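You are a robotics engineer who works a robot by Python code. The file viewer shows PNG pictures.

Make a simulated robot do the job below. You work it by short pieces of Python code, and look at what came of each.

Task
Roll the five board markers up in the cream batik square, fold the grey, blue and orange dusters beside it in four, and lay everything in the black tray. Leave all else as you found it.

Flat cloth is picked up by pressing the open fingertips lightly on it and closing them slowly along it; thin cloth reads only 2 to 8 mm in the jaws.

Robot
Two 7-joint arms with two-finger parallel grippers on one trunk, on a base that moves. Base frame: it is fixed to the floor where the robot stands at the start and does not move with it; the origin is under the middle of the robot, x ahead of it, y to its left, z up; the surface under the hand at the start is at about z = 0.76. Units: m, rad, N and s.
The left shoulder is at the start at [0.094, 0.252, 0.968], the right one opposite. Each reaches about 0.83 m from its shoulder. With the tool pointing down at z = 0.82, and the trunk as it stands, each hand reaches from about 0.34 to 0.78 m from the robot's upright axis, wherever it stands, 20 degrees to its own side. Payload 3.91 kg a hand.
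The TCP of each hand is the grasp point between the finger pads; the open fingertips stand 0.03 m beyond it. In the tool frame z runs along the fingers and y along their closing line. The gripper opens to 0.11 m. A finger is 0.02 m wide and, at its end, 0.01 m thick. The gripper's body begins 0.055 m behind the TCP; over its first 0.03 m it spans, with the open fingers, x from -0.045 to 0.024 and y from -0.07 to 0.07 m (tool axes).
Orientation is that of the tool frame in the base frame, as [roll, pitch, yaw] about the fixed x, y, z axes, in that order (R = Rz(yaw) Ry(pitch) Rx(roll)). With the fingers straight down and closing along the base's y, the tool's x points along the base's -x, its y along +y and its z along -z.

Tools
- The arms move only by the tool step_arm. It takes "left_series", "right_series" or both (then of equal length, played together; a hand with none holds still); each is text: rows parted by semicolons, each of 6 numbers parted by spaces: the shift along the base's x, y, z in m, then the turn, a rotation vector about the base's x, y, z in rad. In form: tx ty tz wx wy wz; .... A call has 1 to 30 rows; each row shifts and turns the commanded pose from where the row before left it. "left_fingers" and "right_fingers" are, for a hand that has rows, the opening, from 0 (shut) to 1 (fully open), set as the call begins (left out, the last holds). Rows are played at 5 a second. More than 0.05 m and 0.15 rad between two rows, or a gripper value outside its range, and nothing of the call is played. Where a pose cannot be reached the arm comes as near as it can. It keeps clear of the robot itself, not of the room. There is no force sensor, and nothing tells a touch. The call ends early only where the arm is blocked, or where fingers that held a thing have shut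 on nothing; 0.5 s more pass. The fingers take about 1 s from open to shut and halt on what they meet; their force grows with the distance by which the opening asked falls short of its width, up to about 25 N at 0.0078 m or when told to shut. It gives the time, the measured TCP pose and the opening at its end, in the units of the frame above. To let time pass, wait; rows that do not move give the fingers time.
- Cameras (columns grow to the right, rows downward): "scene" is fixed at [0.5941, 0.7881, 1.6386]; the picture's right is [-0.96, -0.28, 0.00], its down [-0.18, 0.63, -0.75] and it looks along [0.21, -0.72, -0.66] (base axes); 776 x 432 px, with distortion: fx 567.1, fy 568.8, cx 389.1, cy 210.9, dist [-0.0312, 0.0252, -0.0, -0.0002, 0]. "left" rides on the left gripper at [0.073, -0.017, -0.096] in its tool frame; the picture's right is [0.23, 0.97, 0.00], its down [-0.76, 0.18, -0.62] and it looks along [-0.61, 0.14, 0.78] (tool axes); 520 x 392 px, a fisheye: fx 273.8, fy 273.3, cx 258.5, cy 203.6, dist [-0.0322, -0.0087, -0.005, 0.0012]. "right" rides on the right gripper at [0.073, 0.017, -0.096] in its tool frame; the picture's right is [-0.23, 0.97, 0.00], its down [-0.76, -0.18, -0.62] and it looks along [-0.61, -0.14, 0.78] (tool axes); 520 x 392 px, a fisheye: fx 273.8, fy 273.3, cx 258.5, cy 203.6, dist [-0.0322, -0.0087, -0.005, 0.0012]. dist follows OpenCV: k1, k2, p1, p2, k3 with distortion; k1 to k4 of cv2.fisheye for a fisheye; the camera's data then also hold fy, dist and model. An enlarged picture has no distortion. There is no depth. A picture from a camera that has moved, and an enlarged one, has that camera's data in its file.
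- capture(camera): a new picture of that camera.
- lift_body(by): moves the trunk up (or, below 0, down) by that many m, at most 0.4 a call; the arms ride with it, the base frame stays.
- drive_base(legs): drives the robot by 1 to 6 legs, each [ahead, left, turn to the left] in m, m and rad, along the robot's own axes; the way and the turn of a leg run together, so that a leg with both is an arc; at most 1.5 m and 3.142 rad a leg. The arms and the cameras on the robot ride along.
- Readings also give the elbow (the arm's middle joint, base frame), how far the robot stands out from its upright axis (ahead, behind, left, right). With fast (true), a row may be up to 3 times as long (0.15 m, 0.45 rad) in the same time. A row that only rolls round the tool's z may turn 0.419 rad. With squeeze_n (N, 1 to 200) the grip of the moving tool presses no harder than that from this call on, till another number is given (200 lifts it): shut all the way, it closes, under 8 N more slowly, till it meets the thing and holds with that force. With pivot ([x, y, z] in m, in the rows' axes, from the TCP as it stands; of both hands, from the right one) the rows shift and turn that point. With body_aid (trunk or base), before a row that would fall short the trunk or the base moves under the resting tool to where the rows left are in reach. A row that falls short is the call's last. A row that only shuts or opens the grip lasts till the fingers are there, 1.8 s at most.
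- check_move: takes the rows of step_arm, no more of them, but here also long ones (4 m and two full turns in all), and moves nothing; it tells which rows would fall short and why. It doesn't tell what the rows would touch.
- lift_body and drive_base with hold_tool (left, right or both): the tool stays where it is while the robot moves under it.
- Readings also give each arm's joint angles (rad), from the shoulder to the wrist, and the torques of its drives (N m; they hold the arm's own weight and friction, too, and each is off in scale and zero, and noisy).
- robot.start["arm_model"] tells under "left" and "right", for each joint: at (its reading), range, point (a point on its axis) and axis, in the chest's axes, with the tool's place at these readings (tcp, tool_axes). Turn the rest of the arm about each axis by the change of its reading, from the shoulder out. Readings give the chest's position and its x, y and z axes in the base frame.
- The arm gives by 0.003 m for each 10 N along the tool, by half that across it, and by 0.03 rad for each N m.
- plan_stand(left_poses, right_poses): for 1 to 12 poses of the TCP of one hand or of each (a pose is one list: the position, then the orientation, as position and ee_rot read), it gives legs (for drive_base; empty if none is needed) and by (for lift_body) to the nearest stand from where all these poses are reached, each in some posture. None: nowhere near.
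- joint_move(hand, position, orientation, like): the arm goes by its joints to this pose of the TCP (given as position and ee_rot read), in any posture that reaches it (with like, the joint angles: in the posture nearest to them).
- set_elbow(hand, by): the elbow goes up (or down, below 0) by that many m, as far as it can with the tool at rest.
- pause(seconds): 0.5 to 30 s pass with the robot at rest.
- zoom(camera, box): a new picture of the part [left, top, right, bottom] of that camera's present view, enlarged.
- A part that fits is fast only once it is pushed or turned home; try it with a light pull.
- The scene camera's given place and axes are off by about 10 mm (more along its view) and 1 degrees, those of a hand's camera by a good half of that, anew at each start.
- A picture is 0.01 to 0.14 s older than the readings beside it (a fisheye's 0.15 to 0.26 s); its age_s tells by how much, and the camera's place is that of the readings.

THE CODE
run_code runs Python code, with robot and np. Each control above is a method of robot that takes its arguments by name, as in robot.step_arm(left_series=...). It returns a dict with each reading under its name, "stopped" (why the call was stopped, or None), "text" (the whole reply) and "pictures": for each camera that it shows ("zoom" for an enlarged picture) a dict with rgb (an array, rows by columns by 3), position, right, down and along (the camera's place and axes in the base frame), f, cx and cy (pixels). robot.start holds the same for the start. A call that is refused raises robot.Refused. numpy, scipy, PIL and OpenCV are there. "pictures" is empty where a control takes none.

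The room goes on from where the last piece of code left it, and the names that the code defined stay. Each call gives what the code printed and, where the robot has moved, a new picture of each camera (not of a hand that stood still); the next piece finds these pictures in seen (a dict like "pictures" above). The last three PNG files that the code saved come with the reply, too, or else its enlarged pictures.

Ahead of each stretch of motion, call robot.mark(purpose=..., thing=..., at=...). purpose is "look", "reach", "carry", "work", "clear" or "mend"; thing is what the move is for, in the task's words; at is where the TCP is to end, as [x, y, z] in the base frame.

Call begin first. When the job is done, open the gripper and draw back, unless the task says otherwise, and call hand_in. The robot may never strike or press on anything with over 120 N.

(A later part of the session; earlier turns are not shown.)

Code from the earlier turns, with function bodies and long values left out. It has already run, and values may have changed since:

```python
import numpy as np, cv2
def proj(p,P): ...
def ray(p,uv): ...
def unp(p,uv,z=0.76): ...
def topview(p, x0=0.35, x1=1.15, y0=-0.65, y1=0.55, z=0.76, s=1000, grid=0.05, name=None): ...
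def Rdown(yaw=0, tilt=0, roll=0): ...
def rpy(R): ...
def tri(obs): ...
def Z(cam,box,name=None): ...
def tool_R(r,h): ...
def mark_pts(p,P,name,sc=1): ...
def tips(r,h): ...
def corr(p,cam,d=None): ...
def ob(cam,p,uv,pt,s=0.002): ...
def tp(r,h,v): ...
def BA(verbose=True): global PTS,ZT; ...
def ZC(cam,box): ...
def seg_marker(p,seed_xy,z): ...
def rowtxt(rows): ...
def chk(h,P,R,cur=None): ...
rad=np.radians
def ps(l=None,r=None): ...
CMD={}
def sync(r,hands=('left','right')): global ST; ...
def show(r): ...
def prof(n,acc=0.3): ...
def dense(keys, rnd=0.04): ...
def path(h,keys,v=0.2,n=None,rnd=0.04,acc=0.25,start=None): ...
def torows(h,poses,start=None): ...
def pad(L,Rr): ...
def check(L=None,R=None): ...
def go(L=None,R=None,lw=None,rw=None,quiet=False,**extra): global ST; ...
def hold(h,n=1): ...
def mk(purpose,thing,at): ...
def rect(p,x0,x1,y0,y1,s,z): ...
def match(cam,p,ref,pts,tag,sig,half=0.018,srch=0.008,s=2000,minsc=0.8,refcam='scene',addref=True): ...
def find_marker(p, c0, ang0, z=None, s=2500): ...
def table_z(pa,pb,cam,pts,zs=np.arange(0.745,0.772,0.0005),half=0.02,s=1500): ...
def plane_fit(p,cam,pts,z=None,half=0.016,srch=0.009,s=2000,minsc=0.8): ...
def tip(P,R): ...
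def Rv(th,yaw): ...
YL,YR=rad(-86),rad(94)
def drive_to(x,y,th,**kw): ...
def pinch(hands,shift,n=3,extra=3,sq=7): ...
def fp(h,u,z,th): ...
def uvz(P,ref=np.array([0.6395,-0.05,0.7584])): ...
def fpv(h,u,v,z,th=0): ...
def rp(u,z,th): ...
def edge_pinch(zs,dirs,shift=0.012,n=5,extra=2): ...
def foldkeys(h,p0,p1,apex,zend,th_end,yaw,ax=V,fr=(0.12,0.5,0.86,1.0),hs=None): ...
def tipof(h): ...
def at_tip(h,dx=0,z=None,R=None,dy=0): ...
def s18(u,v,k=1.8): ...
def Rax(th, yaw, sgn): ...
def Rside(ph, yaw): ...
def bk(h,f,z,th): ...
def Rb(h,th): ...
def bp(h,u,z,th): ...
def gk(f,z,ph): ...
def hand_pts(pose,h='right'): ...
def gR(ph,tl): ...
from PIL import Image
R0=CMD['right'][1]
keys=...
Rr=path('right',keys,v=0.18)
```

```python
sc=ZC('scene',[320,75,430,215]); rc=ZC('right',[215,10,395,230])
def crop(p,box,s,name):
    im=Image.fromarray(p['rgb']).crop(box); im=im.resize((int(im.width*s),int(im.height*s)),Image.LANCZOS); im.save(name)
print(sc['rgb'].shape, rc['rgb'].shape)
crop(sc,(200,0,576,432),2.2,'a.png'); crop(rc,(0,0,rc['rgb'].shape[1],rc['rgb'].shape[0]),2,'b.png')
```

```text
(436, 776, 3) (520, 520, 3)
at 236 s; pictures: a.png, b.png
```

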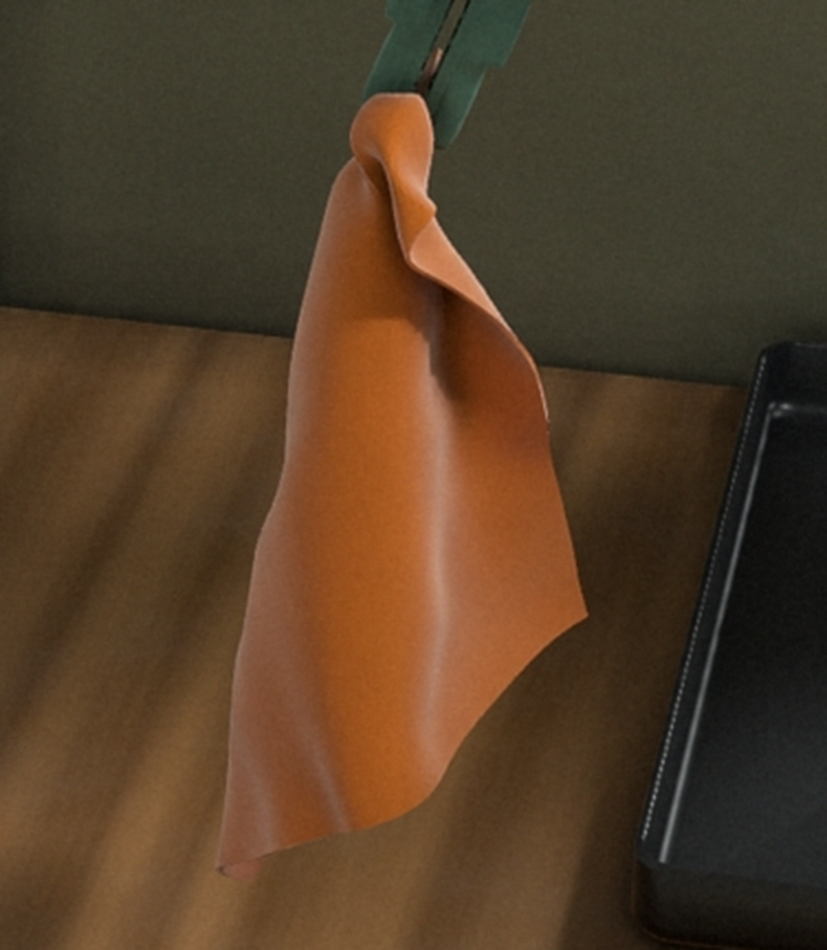

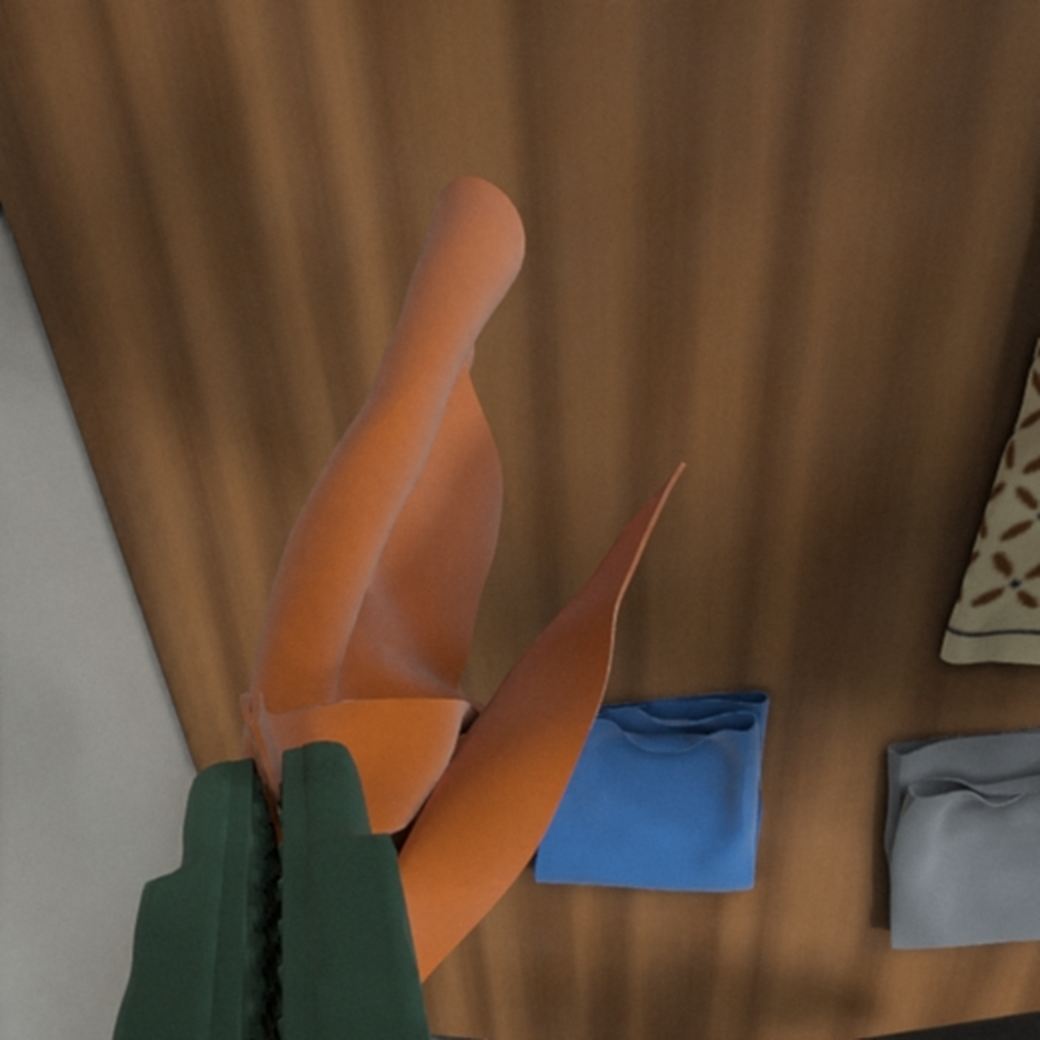

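```python
def s2(u,v): return (200+u/2.2, v/2.2)
def r2(u,v): return (u/2,v/2)
B=tri([(sc,s2(587,616)),(rc,r2(684,464))]); print(B)
print('tip',tipof('right'))
for P in [tipof('right')]:
    print(proj(sc,P), proj(rc,P))
# epipolar search for edge points
def epi(uv_s, curve_r):
    best=None
    for k in range(len(curve_r)-1):
        for t in np.linspace(0,1,21):
            uv=np.array(curve_r[k])*(1-t)+np.array(curve_r[k+1])*t
            out=tri([(sc,uv_s),(rc,uv)])
            P=out[0] if isinstance(out,tuple) else out
            e=np.linalg.norm(np.array(proj(sc,P)).ravel()[:2]-uv_s)
            if best is None or e<best[0]: best=(e,P,uv)
    return best
edge_r=[r2(*p) for p in [(684,464),(660,510),(635,565),(617,610),(612,660),(600,710),(575,770),(545,840),(500,900),(440,965)]]
for p in [(587,616),(570,530),(548,425),(535,360),(500,320),(460,293)]:
    print(p, epi(np.array(s2(*p)),edge_r))
low_r=[r2(*p) for p in [(684,464),(640,515),(590,580),(540,640),(480,715)]]
for p in [(560,632),(520,668),(480,722)]:
    print(p, epi(np.array(s2(*p)),low_r))
```

```text
(array([ 0.7845, -0.0721,  0.9958]), [0.0015, 0.0015])
tip [ 0.83 -0.07  1.15]
[[397.26278208  49.66517881]] [[143.05827474 397.84888465]]
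(587, 616) (np.float64(0.1180875489603354), array([ 0.7852, -0.068 ,  0.9988]), array([336. , 243.5]))
(570, 530) (np.float64(0.08057277162724329), array([ 0.7894, -0.0626,  1.031 ]), array([319.375, 278.375]))
(548, 425) (np.float64(0.1709442924159356), array([ 0.792 , -0.046 ,  1.0753]), array([299.375, 356.5  ]))
(535, 360) (np.float64(0.020157658312242113), array([ 0.7948, -0.0414,  1.0978]), array([283.75, 393.75]))
(500, 320) (np.float64(0.08287689657481072), array([ 0.8016, -0.0313,  1.1148]), array([259., 438.]))
(460, 293) (np.float64(0.17638060713547332), array([ 0.81  , -0.0233,  1.126 ]), array([232. , 469.5]))
(560, 632) (np.float64(0.1389164281560554), array([ 0.7915, -0.0622,  0.9961]), array([322.2 , 254.95]))
(520, 668) (np.float64(0.25564202533952796), array([ 0.7998, -0.0497,  0.9909]), array([305., 277.]))
(480, 722) (np.float64(0.11215431978645427), array([ 0.8076, -0.0369,  0.9797]), array([292.5, 293. ]))
at 236 s; pictures: none, as the robot has not moved
```

```python
from scipy.spatial.transform import Rotation as Rot
o=np.array(sc['position']); 
for uv in [(230,875),(430,797),(265,530)]:
    d=ray(sc,s2(*uv)); d=np.array(d).ravel()
    print(uv,[np.round(o+d*(y-o[1])/d[1],3) for y in (-0.02,-0.07,-0.12)])
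for uv in [(470,180),(470,372)]:
    d=np.array(ray(rc,r2(*uv))).ravel(); o2=np.array(rc['position'])
    print(uv,[np.round(o2+d*(z-o2[2])/d[2],3) for z in (1.0,0.95,0.9,0.85)])
print([ (j['range']) for j in robot.start['arm_model']['right']['joints']] if 'joints' in robot.start['arm_model']['right'] else robot.start['arm_model']['right'].keys())
```

```text
(230, 875) [array([ 0.878, -0.02 ,  0.922]), array([ 0.896, -0.07 ,  0.877]), array([ 0.914, -0.12 ,  0.832])]
(430, 797) [array([ 0.817, -0.02 ,  0.964]), array([ 0.832, -0.07 ,  0.922]), array([ 0.846, -0.12 ,  0.88 ])]
(265, 530) [array([ 0.863, -0.02 ,  1.046]), array([ 0.88 , -0.07 ,  1.009]), array([ 0.897, -0.12 ,  0.972])]
(470, 180) [array([ 0.833, -0.136,  1.   ]), array([ 0.844, -0.134,  0.95 ]), array([ 0.856, -0.133,  0.9  ]), array([ 0.867, -0.131,  0.85 ])]
(470, 372) [array([ 0.834, -0.099,  1.   ]), array([ 0.846, -0.09 ,  0.95 ]), array([ 0.858, -0.082,  0.9  ]), array([ 0.87 , -0.073,  0.85 ])]
dict_keys(['at', 'range', 'point', 'axis', 'slides', 'tcp', 'tool_axes'])
at 236 s; pictures: none, as the robot has not moved
```

```python
print(robot.start['arm_model']['right']['range'], robot.start['arm_model']['left']['range'])
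Rz=lambda a: Rot.from_euler('z',a).as_matrix()
T0=tipof('right'); Rr0=CMD['right'][1]
ang=rad(-80); T1=np.array([0.79,-0.11,1.11]); Rr1=Rz(ang)@Rr0
Bp=T1+Rz(ang)@(np.array([0.7845,-0.072,0.996])-T0); print('Bp',Bp)
RL=Rdown(rad(-24),rad(70)); zl=RL[:,2]; print(zl, RL[:,0])
pre=Bp-0.085*zl-RL[:,0]*0.02
keysR=[tip((T0+T1)/2,Rz(ang/2)@Rr0), tip(T1,Rr1)]
keysL=[tip(np.array([0.64,0.17,0.93]),Rdown(rad(-45),rad(30))), tip(pre,RL)]
n=18
PR=path('right',keysR,n=n); PL=path('left',keysL,n=n)
print(check(PL,PR)); print(pre)
```

```text
[[-1.15192, 2.96706], [-0.40143, 2.56563], [-2.56563, 2.56563], [0.03491, 2.51327], [-2.86234, 2.86234], [-2.00713, 2.00713], [-3.00197, 3.00197]] [[-1.15192, 2.96706], [-0.40143, 2.56563], [-2.56563, 2.56563], [0.03491, 2.51327], [-2.86234, 2.86234], [-2.00713, 2.00713], [-3.00197, 3.00197]]
Bp [ 0.78012939 -0.06553854  0.956     ]
[ 0.85845193 -0.38220742 -0.34202014] [-0.31245095  0.13911212 -0.93969262]
every row is in reach
[ 0.71341    -0.03583316  1.00386556]
at 236 s; pictures: scene
```

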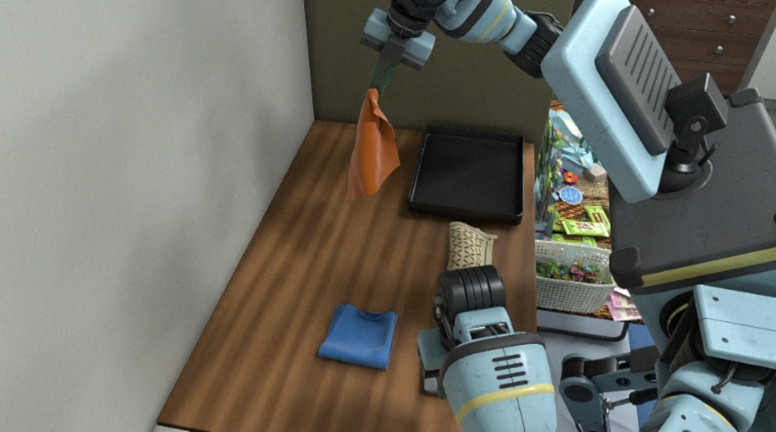

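```python
mk('reach','orange duster, second corner',list(PL[-1][0]))
r=go(PL,PR,lw=0.05)
robot.pause(seconds=1.0)
sc=ZC('scene',[330,85,460,235]); lc=ZC('left',[160,30,380,230]); 
rc=corr(robot.capture(camera='right')['pictures']['right'],'right')
crop(sc,(200,0,576,432),2.2,'a.png'); crop(lc,(0,0,lc['rgb'].shape[1],lc['rgb'].shape[0]),2,'b.png'); crop(rc,(0,0,520,392),2,'c.png')
```

```text
left [0.6875, -0.0244, 1.0141] err [-0.2 -0.  -0. ] rot [ 0.2  0.1 -0.1] w 0.0502 elb [0.603, 0.342, 1.0281] 
   q [2.157, 0.281, -1.377, 2.203, 0.463, -1.567, 1.396] tq [9.28, 1.47, 7.71, -2.59, -1.32, 0.38, -0.15]
right [0.7874, -0.099, 1.1383] err [0.1 0.1 0.5] rot [-0. -0.  0.] w 0.0029 elb [0.549, -0.2221, 1.2168] 
   q [2.801, 0.077, -1.815, 0.873, 1.813, -2.019, 0.426] tq [17.17, 0.59, 6.87, -4.4, -0.17, -0.08, -0.33]
t 240.5 stopped None base [0.1926, 0.0285, 0.007] chest [0.2583, 0.0266, 1.0373]
at 242 s; pictures: scene, right, left, a.png, b.png, c.png
```

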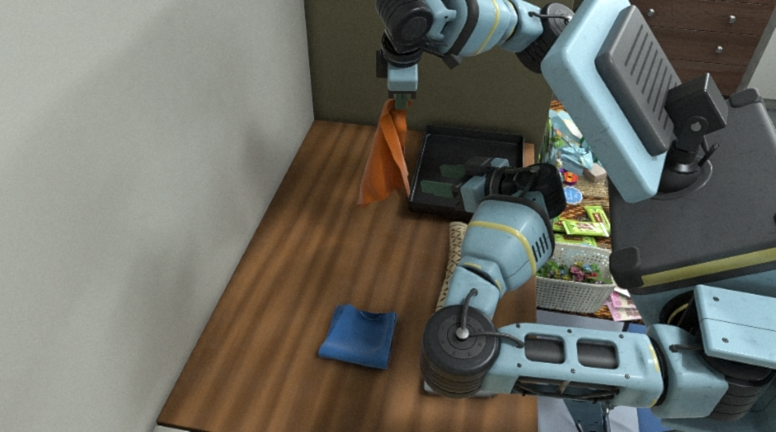

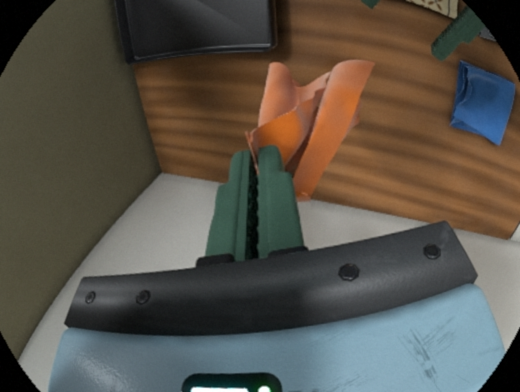

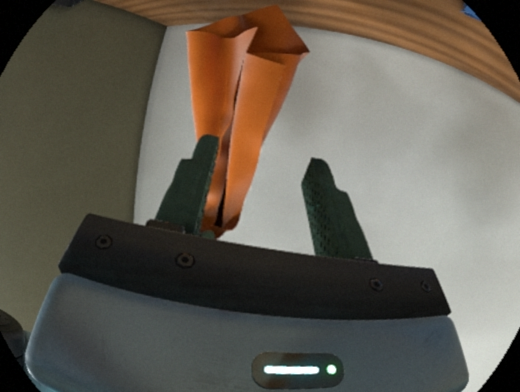

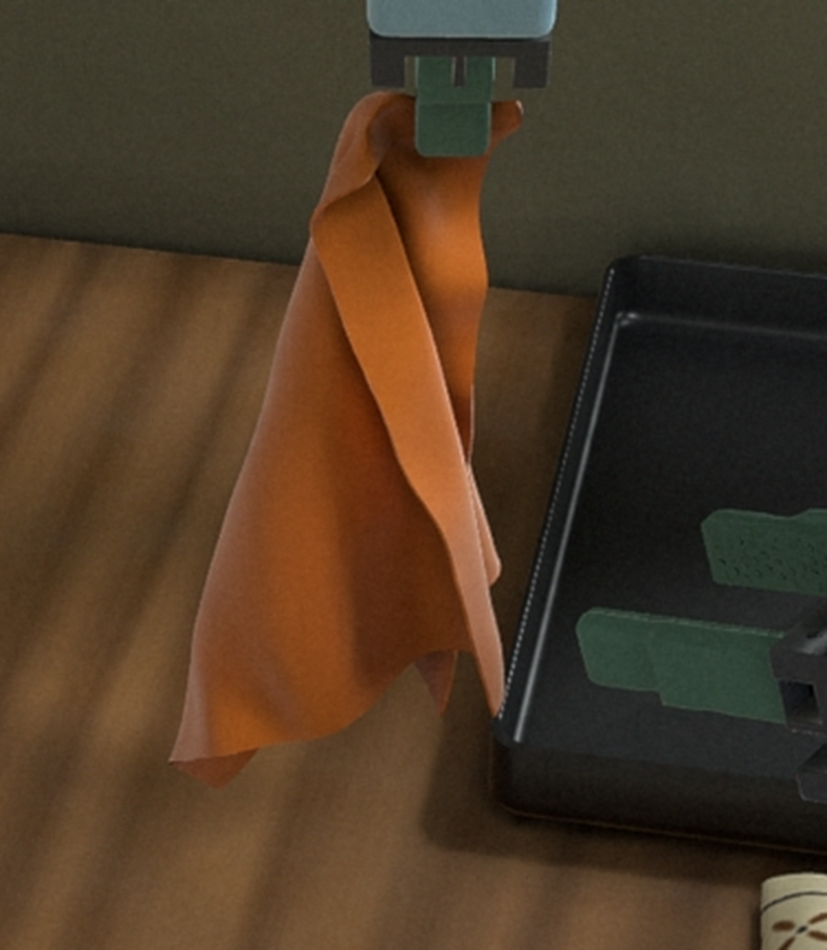

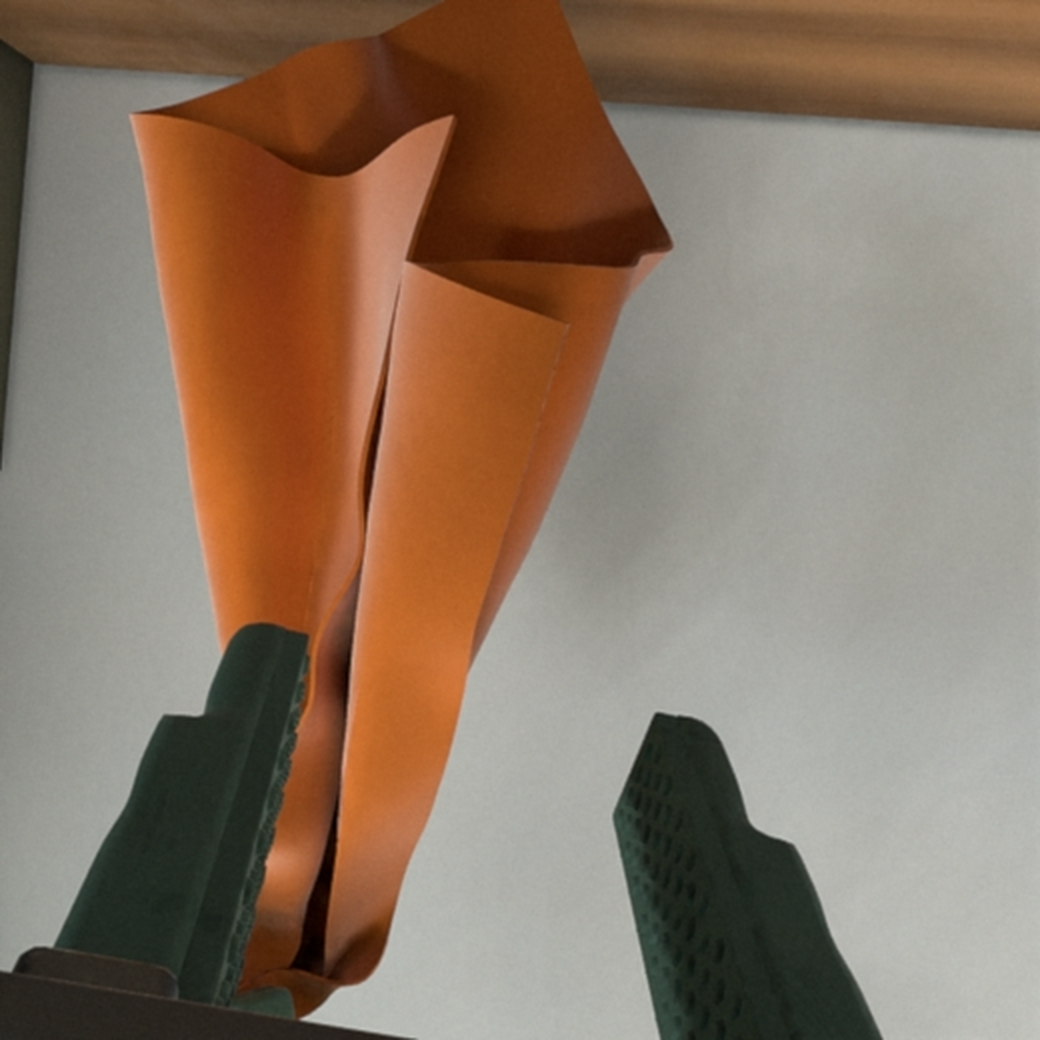

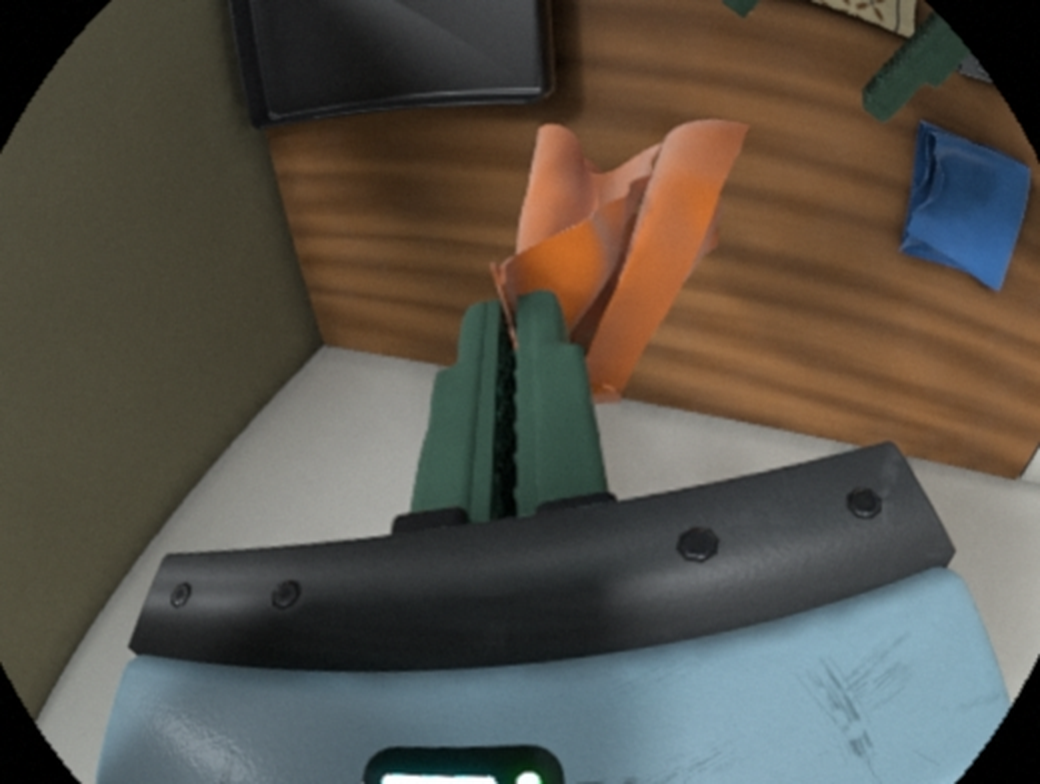

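```python
def l2(u,v): return (u/2,v/2)
print('B',tri([(sc,s2(500,715)),(lc,l2(568,324)),(rc,r2(746,124))]))
print('B',tri([(lc,l2(568,324)),(rc,r2(746,124))]), tri([(sc,s2(500,715)),(lc,l2(568,324))]))
print('F',tri([(sc,s2(468,652)),(lc,l2(407,261)),(rc,r2(665,140))]))
print('D',tri([(sc,s2(443,715)),(lc,l2(453,116))]))
print('E',tri([(sc,s2(170,762)),(lc,l2(672,247))]))
def epi2(p1,uv1,p2,curve):
    best=None
    for k in range(len(curve)-1):
        for t in np.linspace(0,1,21):
            uv=np.array(curve[k])*(1-t)+np.array(curve[k+1])*t
            P,e=tri([(p1,uv1),(p2,uv)])
            e=max(e)
            if best is None or e<best[0]: best=(e,P,uv)
    return best
edge_l=[l2(*p) for p in [(568,324),(545,400),(520,480),(495,560),(475,630),(465,700),(440,790),(410,865),(390,930)]]
for p in [(480,660),(455,580),(435,520),(400,465),(360,350),(315,230)]:
    print(p,epi2(sc,s2(*p),lc,edge_l))
robot.pause(seconds=1.0)
sc=ZC('scene',[330,85,460,235]); lc=ZC('left',[160,30,380,230]); 
rc=ZC('right',[230,30,400,210])
crop(sc,(200,0,576,432),2.2,'a.png'); crop(lc,(0,0,lc['rgb'].shape[1],lc['rgb'].shape[0]),2,'b.png'); crop(rc,(0,0,520,520),2,'c.png')
```

```text
B (array([ 0.7622, -0.0531,  0.937 ]), [0.0011, 0.0024, 0.003])
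B (array([ 0.7613, -0.0533,  0.9379]), [0.0026, 0.0026]) (array([ 0.7625, -0.0509,  0.938 ]), [0.0001, 0.0001])
F (array([ 0.7827, -0.0955,  0.9256]), [0.0013, 0.0018, 0.0024])
D (array([ 0.7903, -0.0932,  0.8981]), [0.0, 0.0])
E (array([ 0.8727, -0.0602,  0.8894]), [0.0025, 0.0025])
(480, 660) (0.0, array([ 0.7704, -0.0549,  0.9546]), array([268.125, 214.   ]))
(455, 580) (0.0002, array([ 0.7803, -0.0606,  0.9789]), array([248.125, 278.   ]))
(435, 520) (0.0, array([ 0.7877, -0.0637,  0.9979]), array([236.5, 322. ]))
(400, 465) (0.0001, array([ 0.7996, -0.0666,  1.014 ]), array([231.25, 354.5 ]))
(360, 350) (0.0002, array([ 0.8144, -0.0744,  1.047 ]), array([214., 410.]))
(315, 230) (0.0, array([ 0.8307, -0.0834,  1.0802]), array([198.  , 455.25]))
at 243 s; pictures: scene, a.png, b.png, c.png
```

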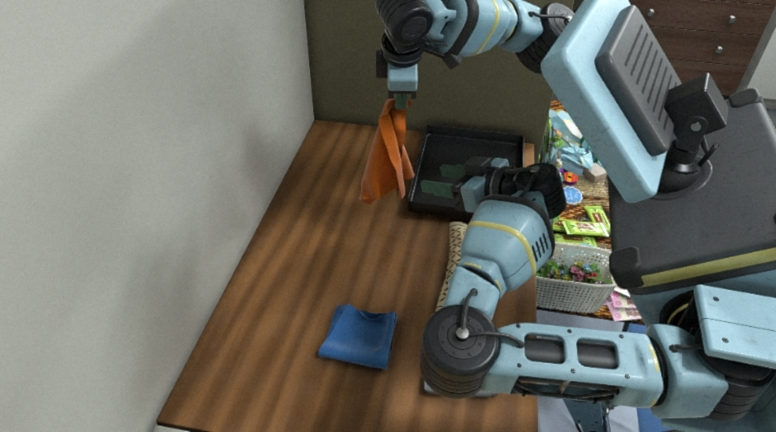

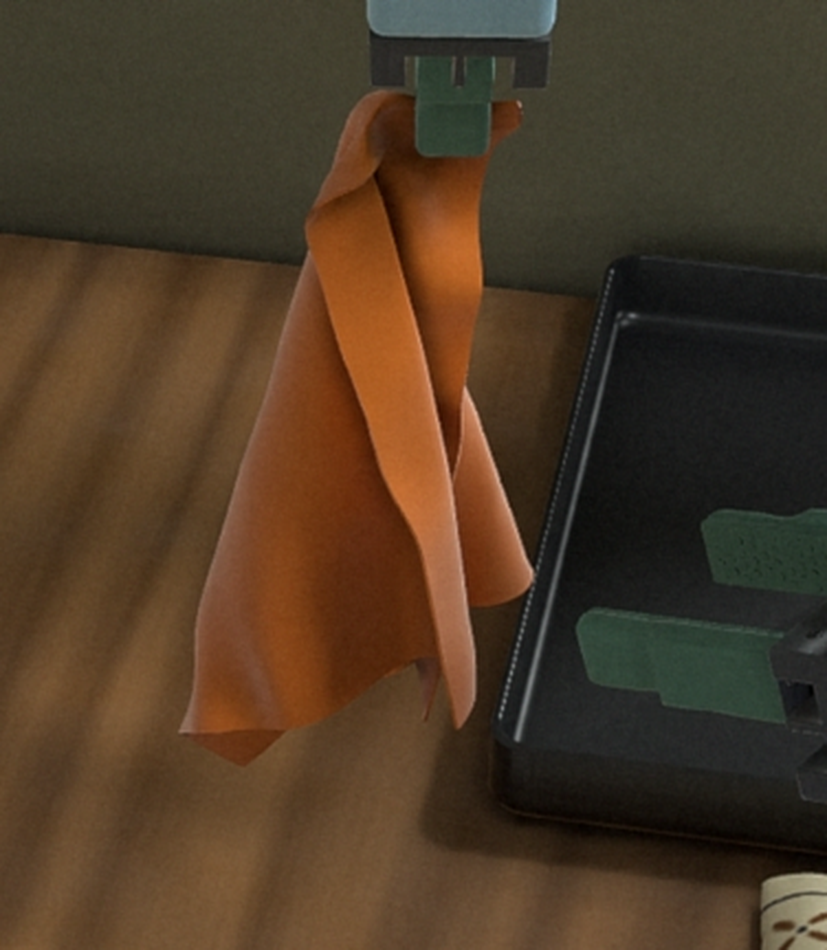

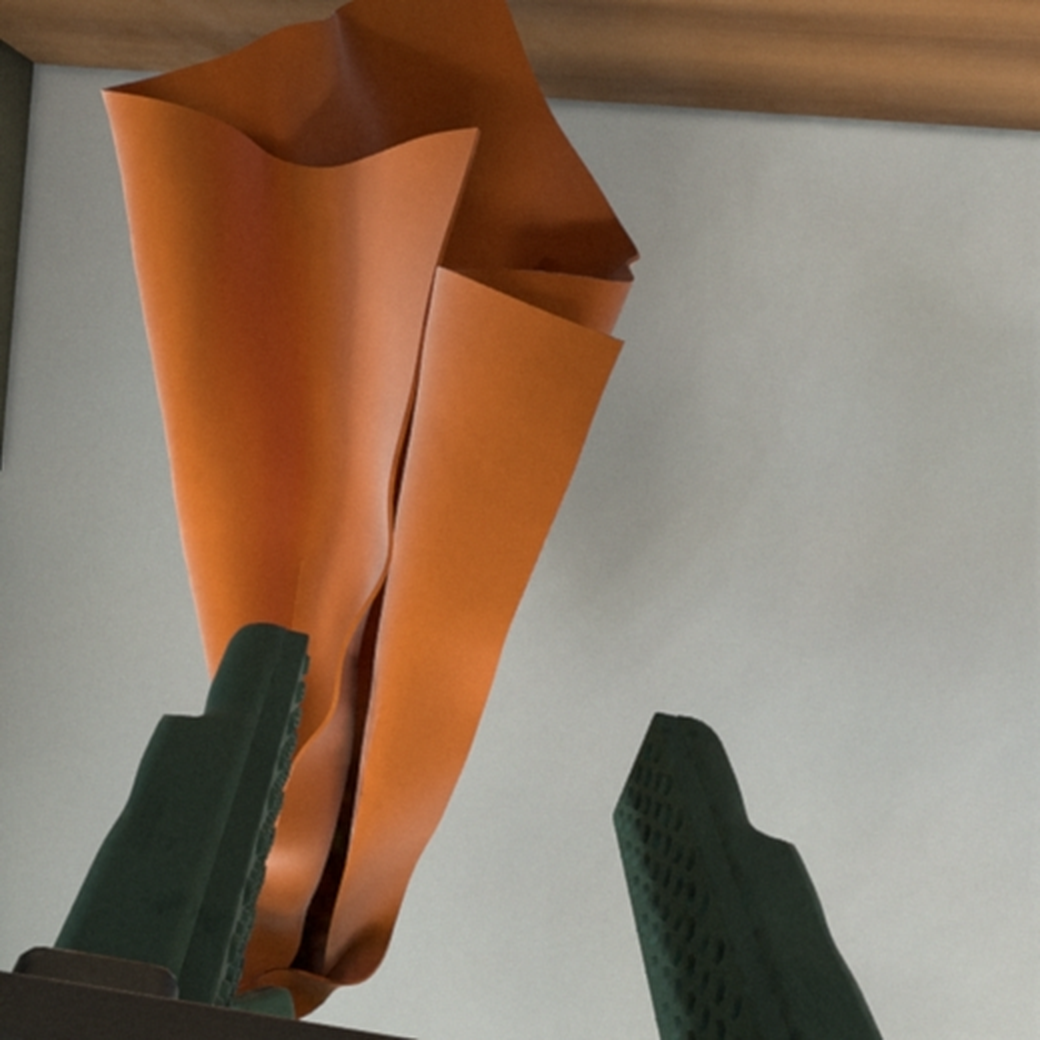

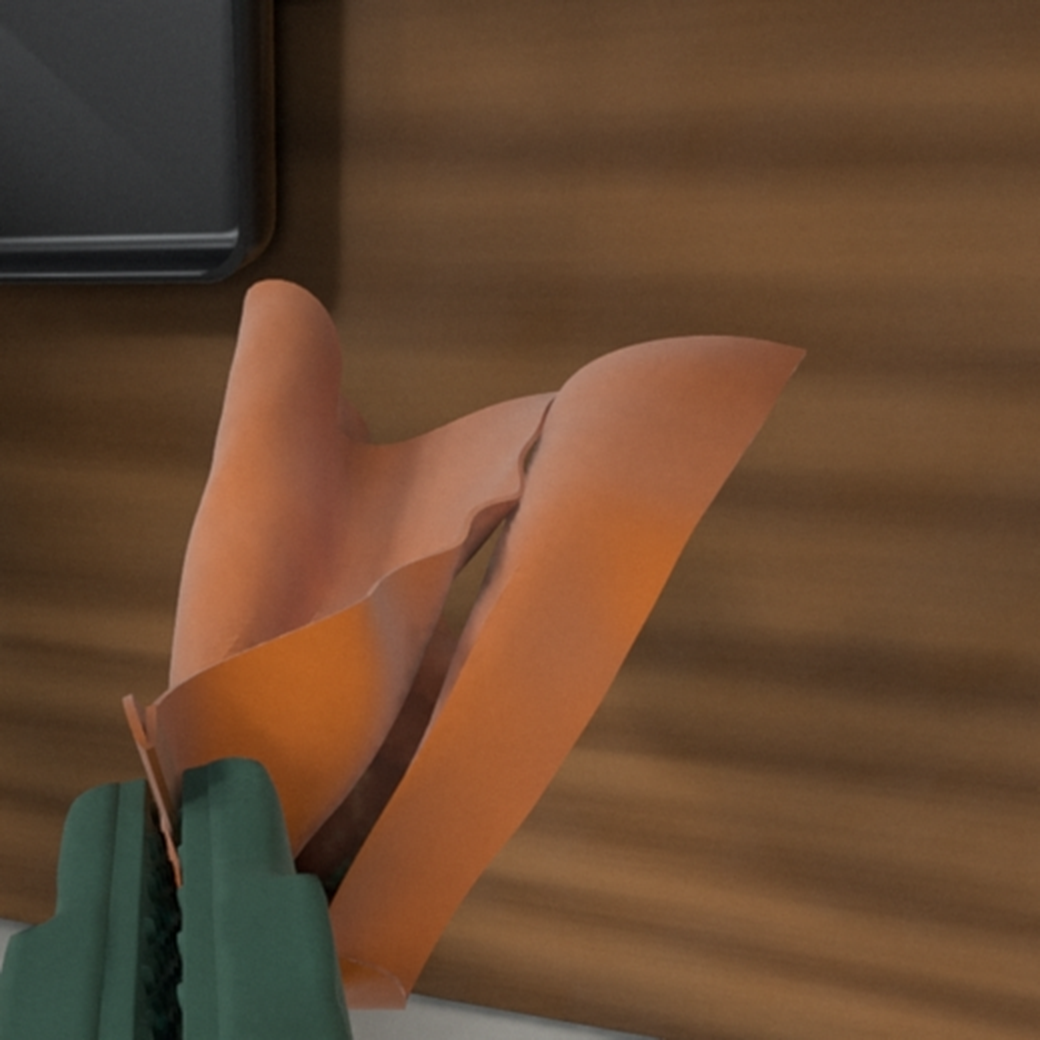

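```python
robot.pause(seconds=3.0)
sc=ZC('scene',[330,85,460,235]); lc=ZC('left',[160,30,380,230]); 
rc=ZC('right',[230,30,400,210])
crop(sc,(200,0,576,432),2.2,'a.png'); crop(lc,(0,0,lc['rgb'].shape[1],lc['rgb'].shape[0]),2,'b.png'); crop(rc,(0,0,520,520),2,'c.png')
```

```text
at 247 s; pictures: scene, a.png, b.png, c.png
```

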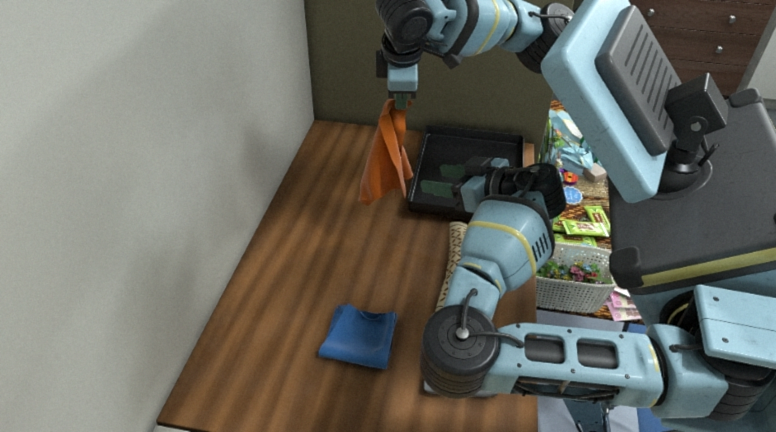

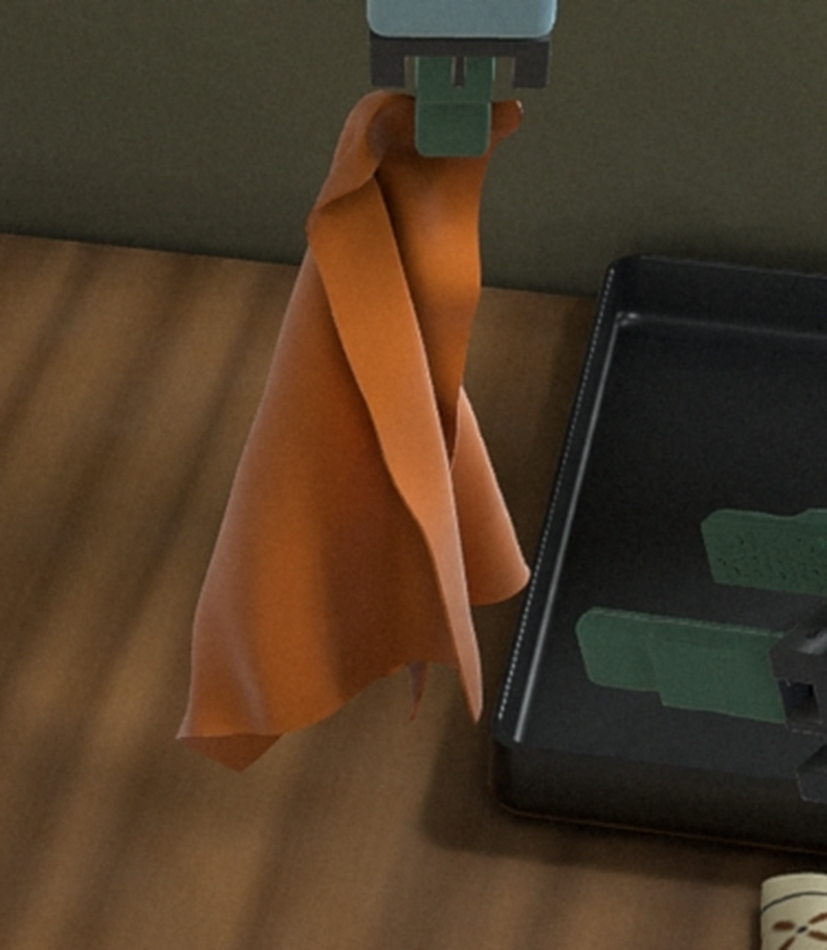

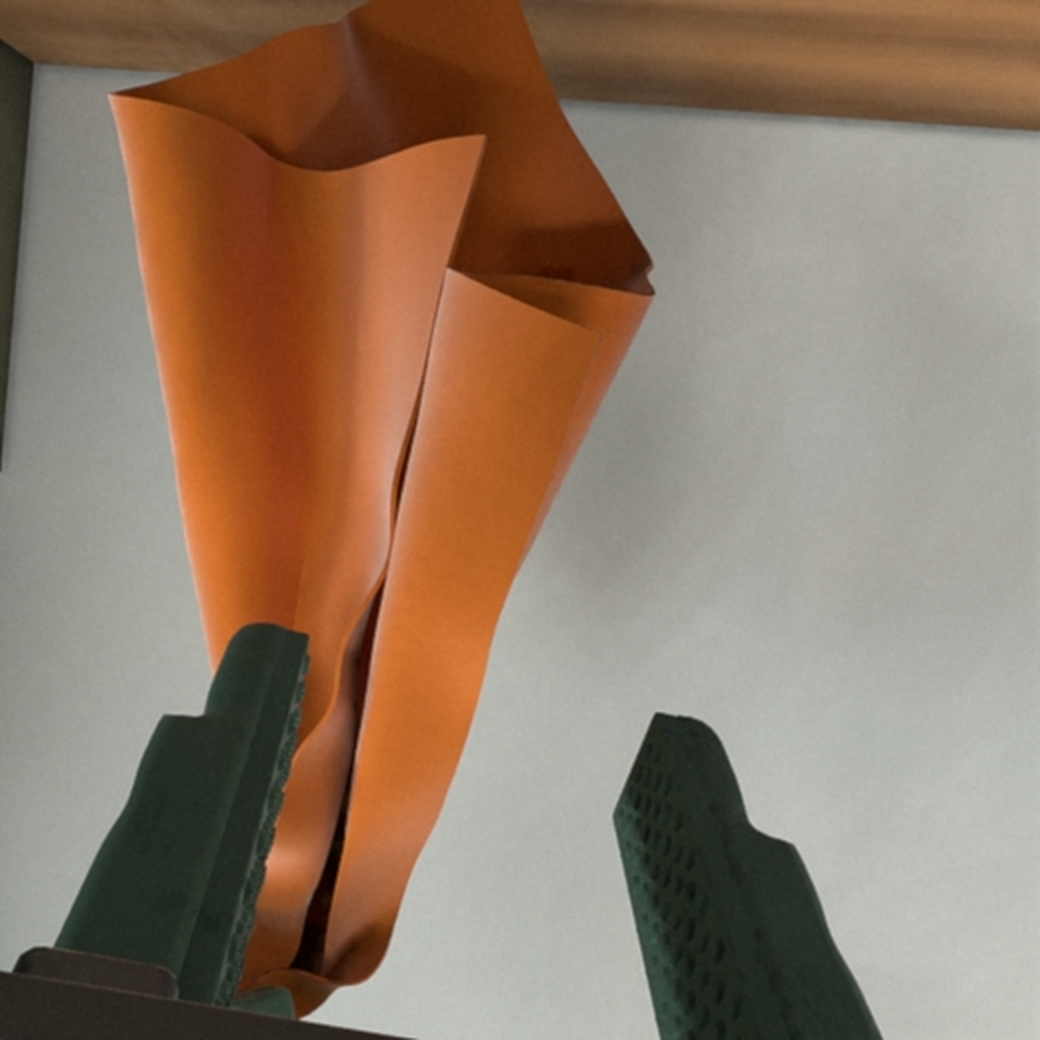

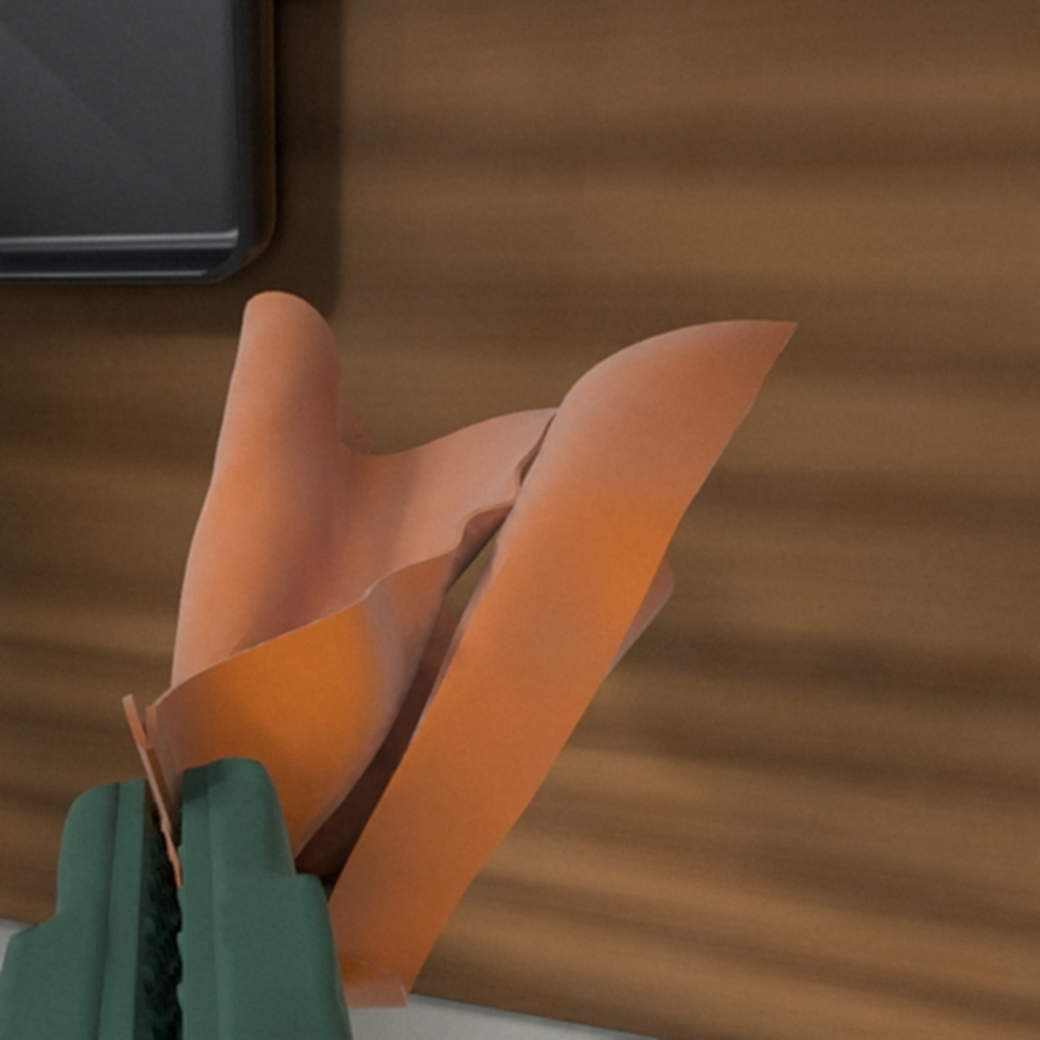

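```python
B,e=tri([(sc,s2(477,722)),(lc,l2(600,334))]); print(B,e, tri([(lc,l2(600,334)),(rc,r2(797,323))]))
F,e=tri([(sc,s2(455,664)),(lc,l2(450,268))]); print(F,e)
edge_l=[l2(*p) for p in [(600,334),(575,410),(550,485),(525,555),(497,620),(480,700),(445,800),(410,875)]]
E=[epi2(sc,s2(*p),lc,edge_l) for p in [(457,655),(440,590),(420,520)]]; print(E)
xt=B-E[1][1]; xt/=np.linalg.norm(xt)
zt=F-B; print('angle',np.degrees(np.arccos(-(zt@xt)/np.linalg.norm(zt)))); zt-=xt*(zt@xt); zt/=np.linalg.norm(zt)
yt=np.cross(zt,xt); RG=np.c_[xt,yt,zt]; print(np.round(RG,3), np.degrees(np.arctan2(zt[1],zt[0])), np.degrees(np.arccos(-zt[2])))
G=B-0.020*xt+0.022*zt
preG=G-0.055*zt
print(G,preG, tipof('left'))
PL=path('left',[tip((tipof('left')+preG)/2+np.array([-0.005,0.025,0]),Rot.from_matrix([CMD['left'][1],RG]).mean().as_matrix()),tip(preG,RG)],n=8)
print(check(PL+[tip(G,RG)],None))
```

```text
[ 0.7687 -0.0464  0.9374] [0.0001, 0.0001] (array([ 0.7671, -0.0472,  0.9376]), [0.0011, 0.0011])
[ 0.7851 -0.0853  0.9264] [0.0001, 0.0001]
[(0.0001, array([ 0.7767, -0.051 ,  0.9584]), array([279.375, 229.375])), (0.0001, array([ 0.7838, -0.0557,  0.9781]), array([261.8  , 279.125])), (0.0001, array([ 0.7917, -0.0607,  0.9991]), array([245.1, 326. ]))]
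angle 85.21056372227103
[[-0.34   0.873  0.349]
 [ 0.209  0.432 -0.877]
 [-0.917 -0.225 -0.33 ]] -68.3200130470079 70.74080032233066
[ 0.78317489 -0.06988923  0.94847853] [ 0.76399376 -0.02164012  0.96661985] [ 0.71341    -0.03583316  1.00386556]
every row is in reach
at 247 s; pictures: scene
```

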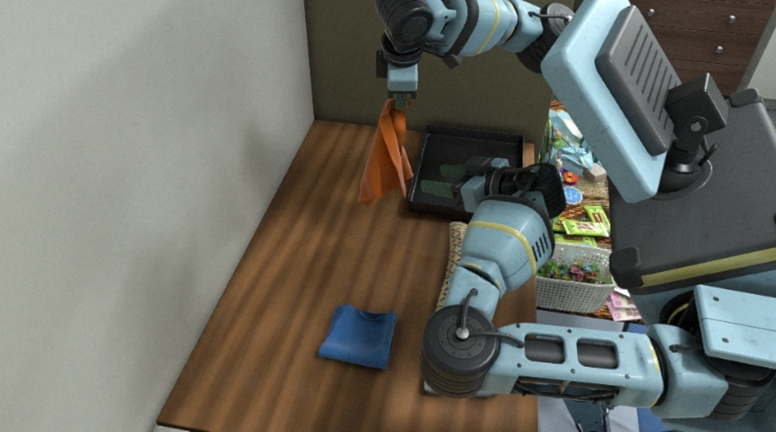

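```python
mk('reach','orange duster, second corner',list(tip(G,RG)[0]))
r=go(PL,None,lw=0.036)
lc=ZC('left',[170,50,370,230]); sc=ZC('scene',[330,85,460,235])
crop(sc,(200,0,576,432),2.2,'a.png'); crop(lc,(0,0,lc['rgb'].shape[1],lc['rgb'].shape[0]),2,'b.png')
print(np.array(proj(lc,B))*2, np.array(proj(lc,G))*2)
```

```text
left [0.7534, 0.0046, 0.9766] err [-0.1 -0.1  0.1] rot [-0.2 -0.3  0.1] w 0.0361 elb [0.56, 0.4528, 1.0259] 
   q [2.171, 0.637, -1.527, 1.883, 1.44, -0.377, 0.391] tq [10.35, 0.2, 9.04, -2.67, -0.11, 0.95, 0.01]
right [0.7873, -0.0988, 1.1386] err [0.  0.3 0.8] rot [-0.1 -0.   0.1] w 0.0029 elb [0.5489, -0.221, 1.216] 
   q [2.806, 0.075, -1.815, 0.867, 1.813, -2.023, 0.422] tq [17.26, 0.86, 6.79, -4.54, -0.08, -0.06, -0.3]
t 248.6 stopped None base [0.1926, 0.0286, 0.007] chest [0.2587, 0.0265, 1.0355]
[[510.50535141 435.69992884]] [[475.85604205 509.93093035]]
at 249 s; pictures: scene, left, a.png, b.png
```

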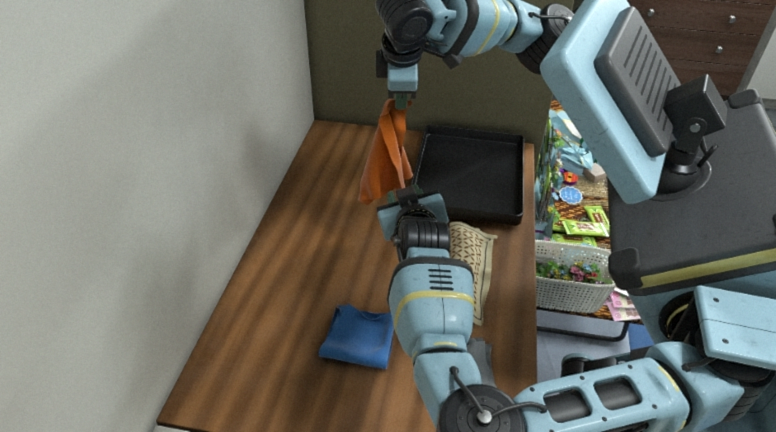

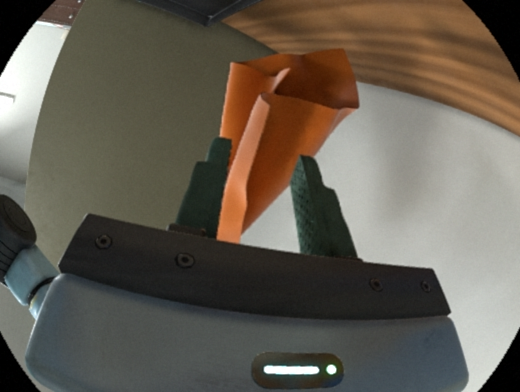

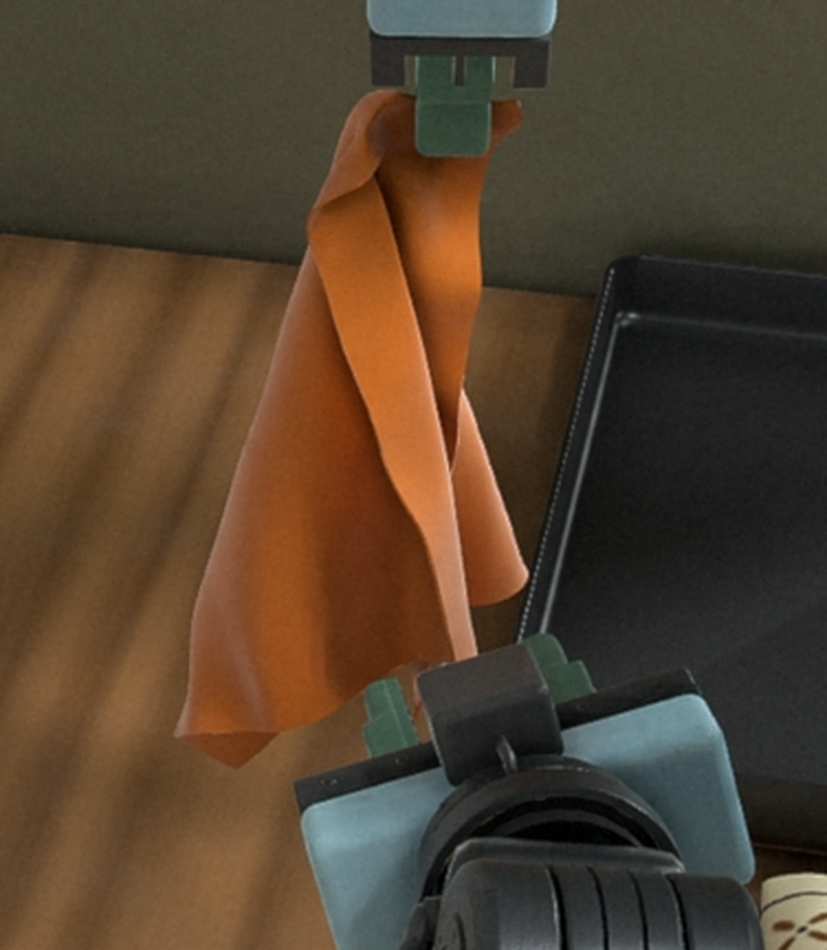

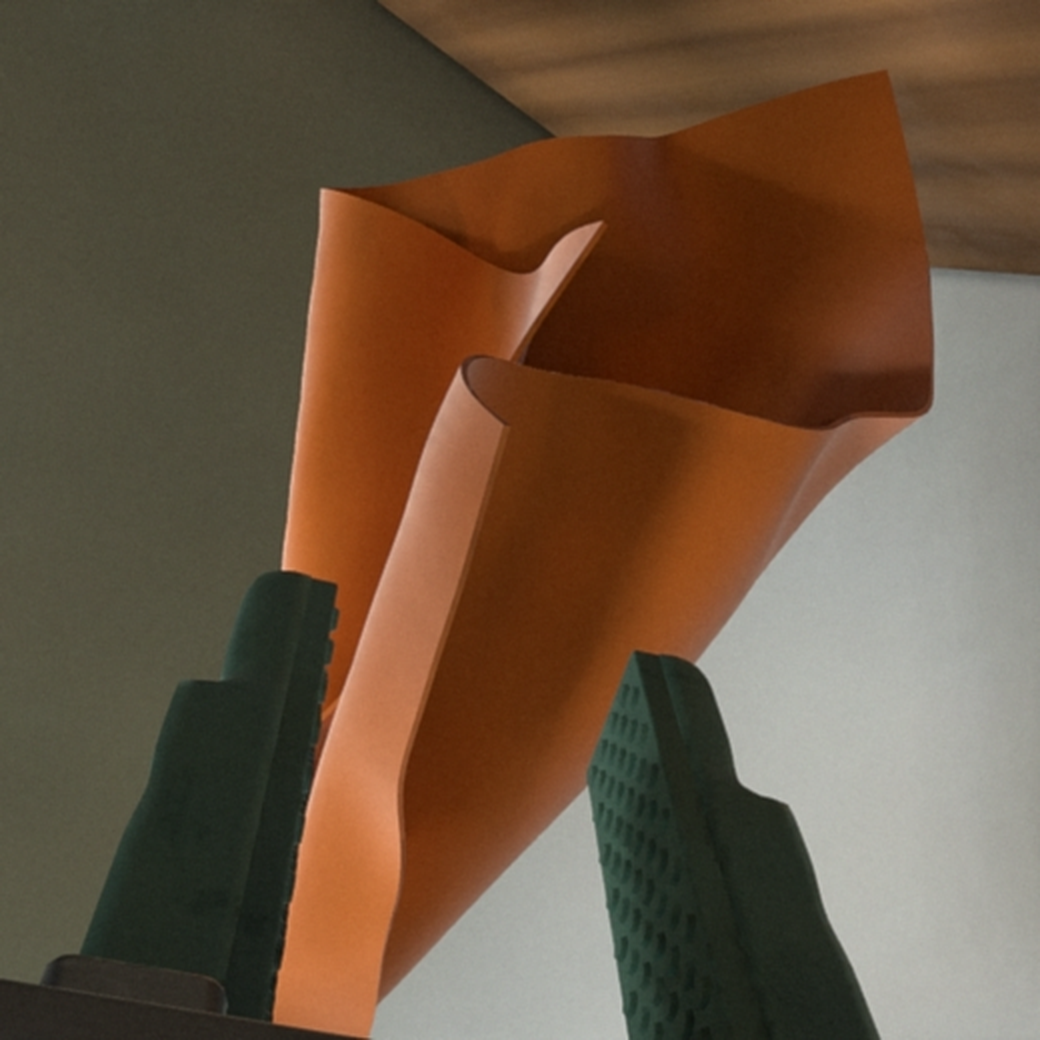

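```python
PL=path('left',[tip(G+0.001*xt,RG)],n=5)
r=go(PL,None,quiet=True)
r=go(hold('left',3),None,lw=0.0,squeeze_n=15)
lc=ZC('left',[170,50,370,230]); crop(lc,(0,0,520,520),2,'b.png')
rc=ZC('right',[230,30,400,210]); crop(rc,(0,0,520,520),2,'c.png')
```

```text
left [0.7725, -0.0429, 0.9575] err [0.1 0.5 0. ] rot [-0.2  0.   0.1] w 0.0021 elb [0.583, 0.407, 1.0121] 
   q [2.128, 0.483, -1.527, 1.745, 1.356, -0.37, 0.435] tq [11.23, 0.67, 8.86, -2.24, -0.08, 1.02, -0.15]
right [0.7874, -0.0989, 1.1383] err [0.1 0.2 0.5] rot [0.  0.  0.1] w 0.0029 elb [0.5489, -0.221, 1.216] 
   q [2.805, 0.075, -1.815, 0.867, 1.813, -2.021, 0.422] tq [17.16, 1.12, 6.74, -4.67, -0.09, -0.11, -0.31]
t 252.0 stopped None base [0.1926, 0.0285, 0.007] chest [0.2587, 0.0265, 1.0355]
at 252 s; pictures: scene, left, b.png, c.png
```

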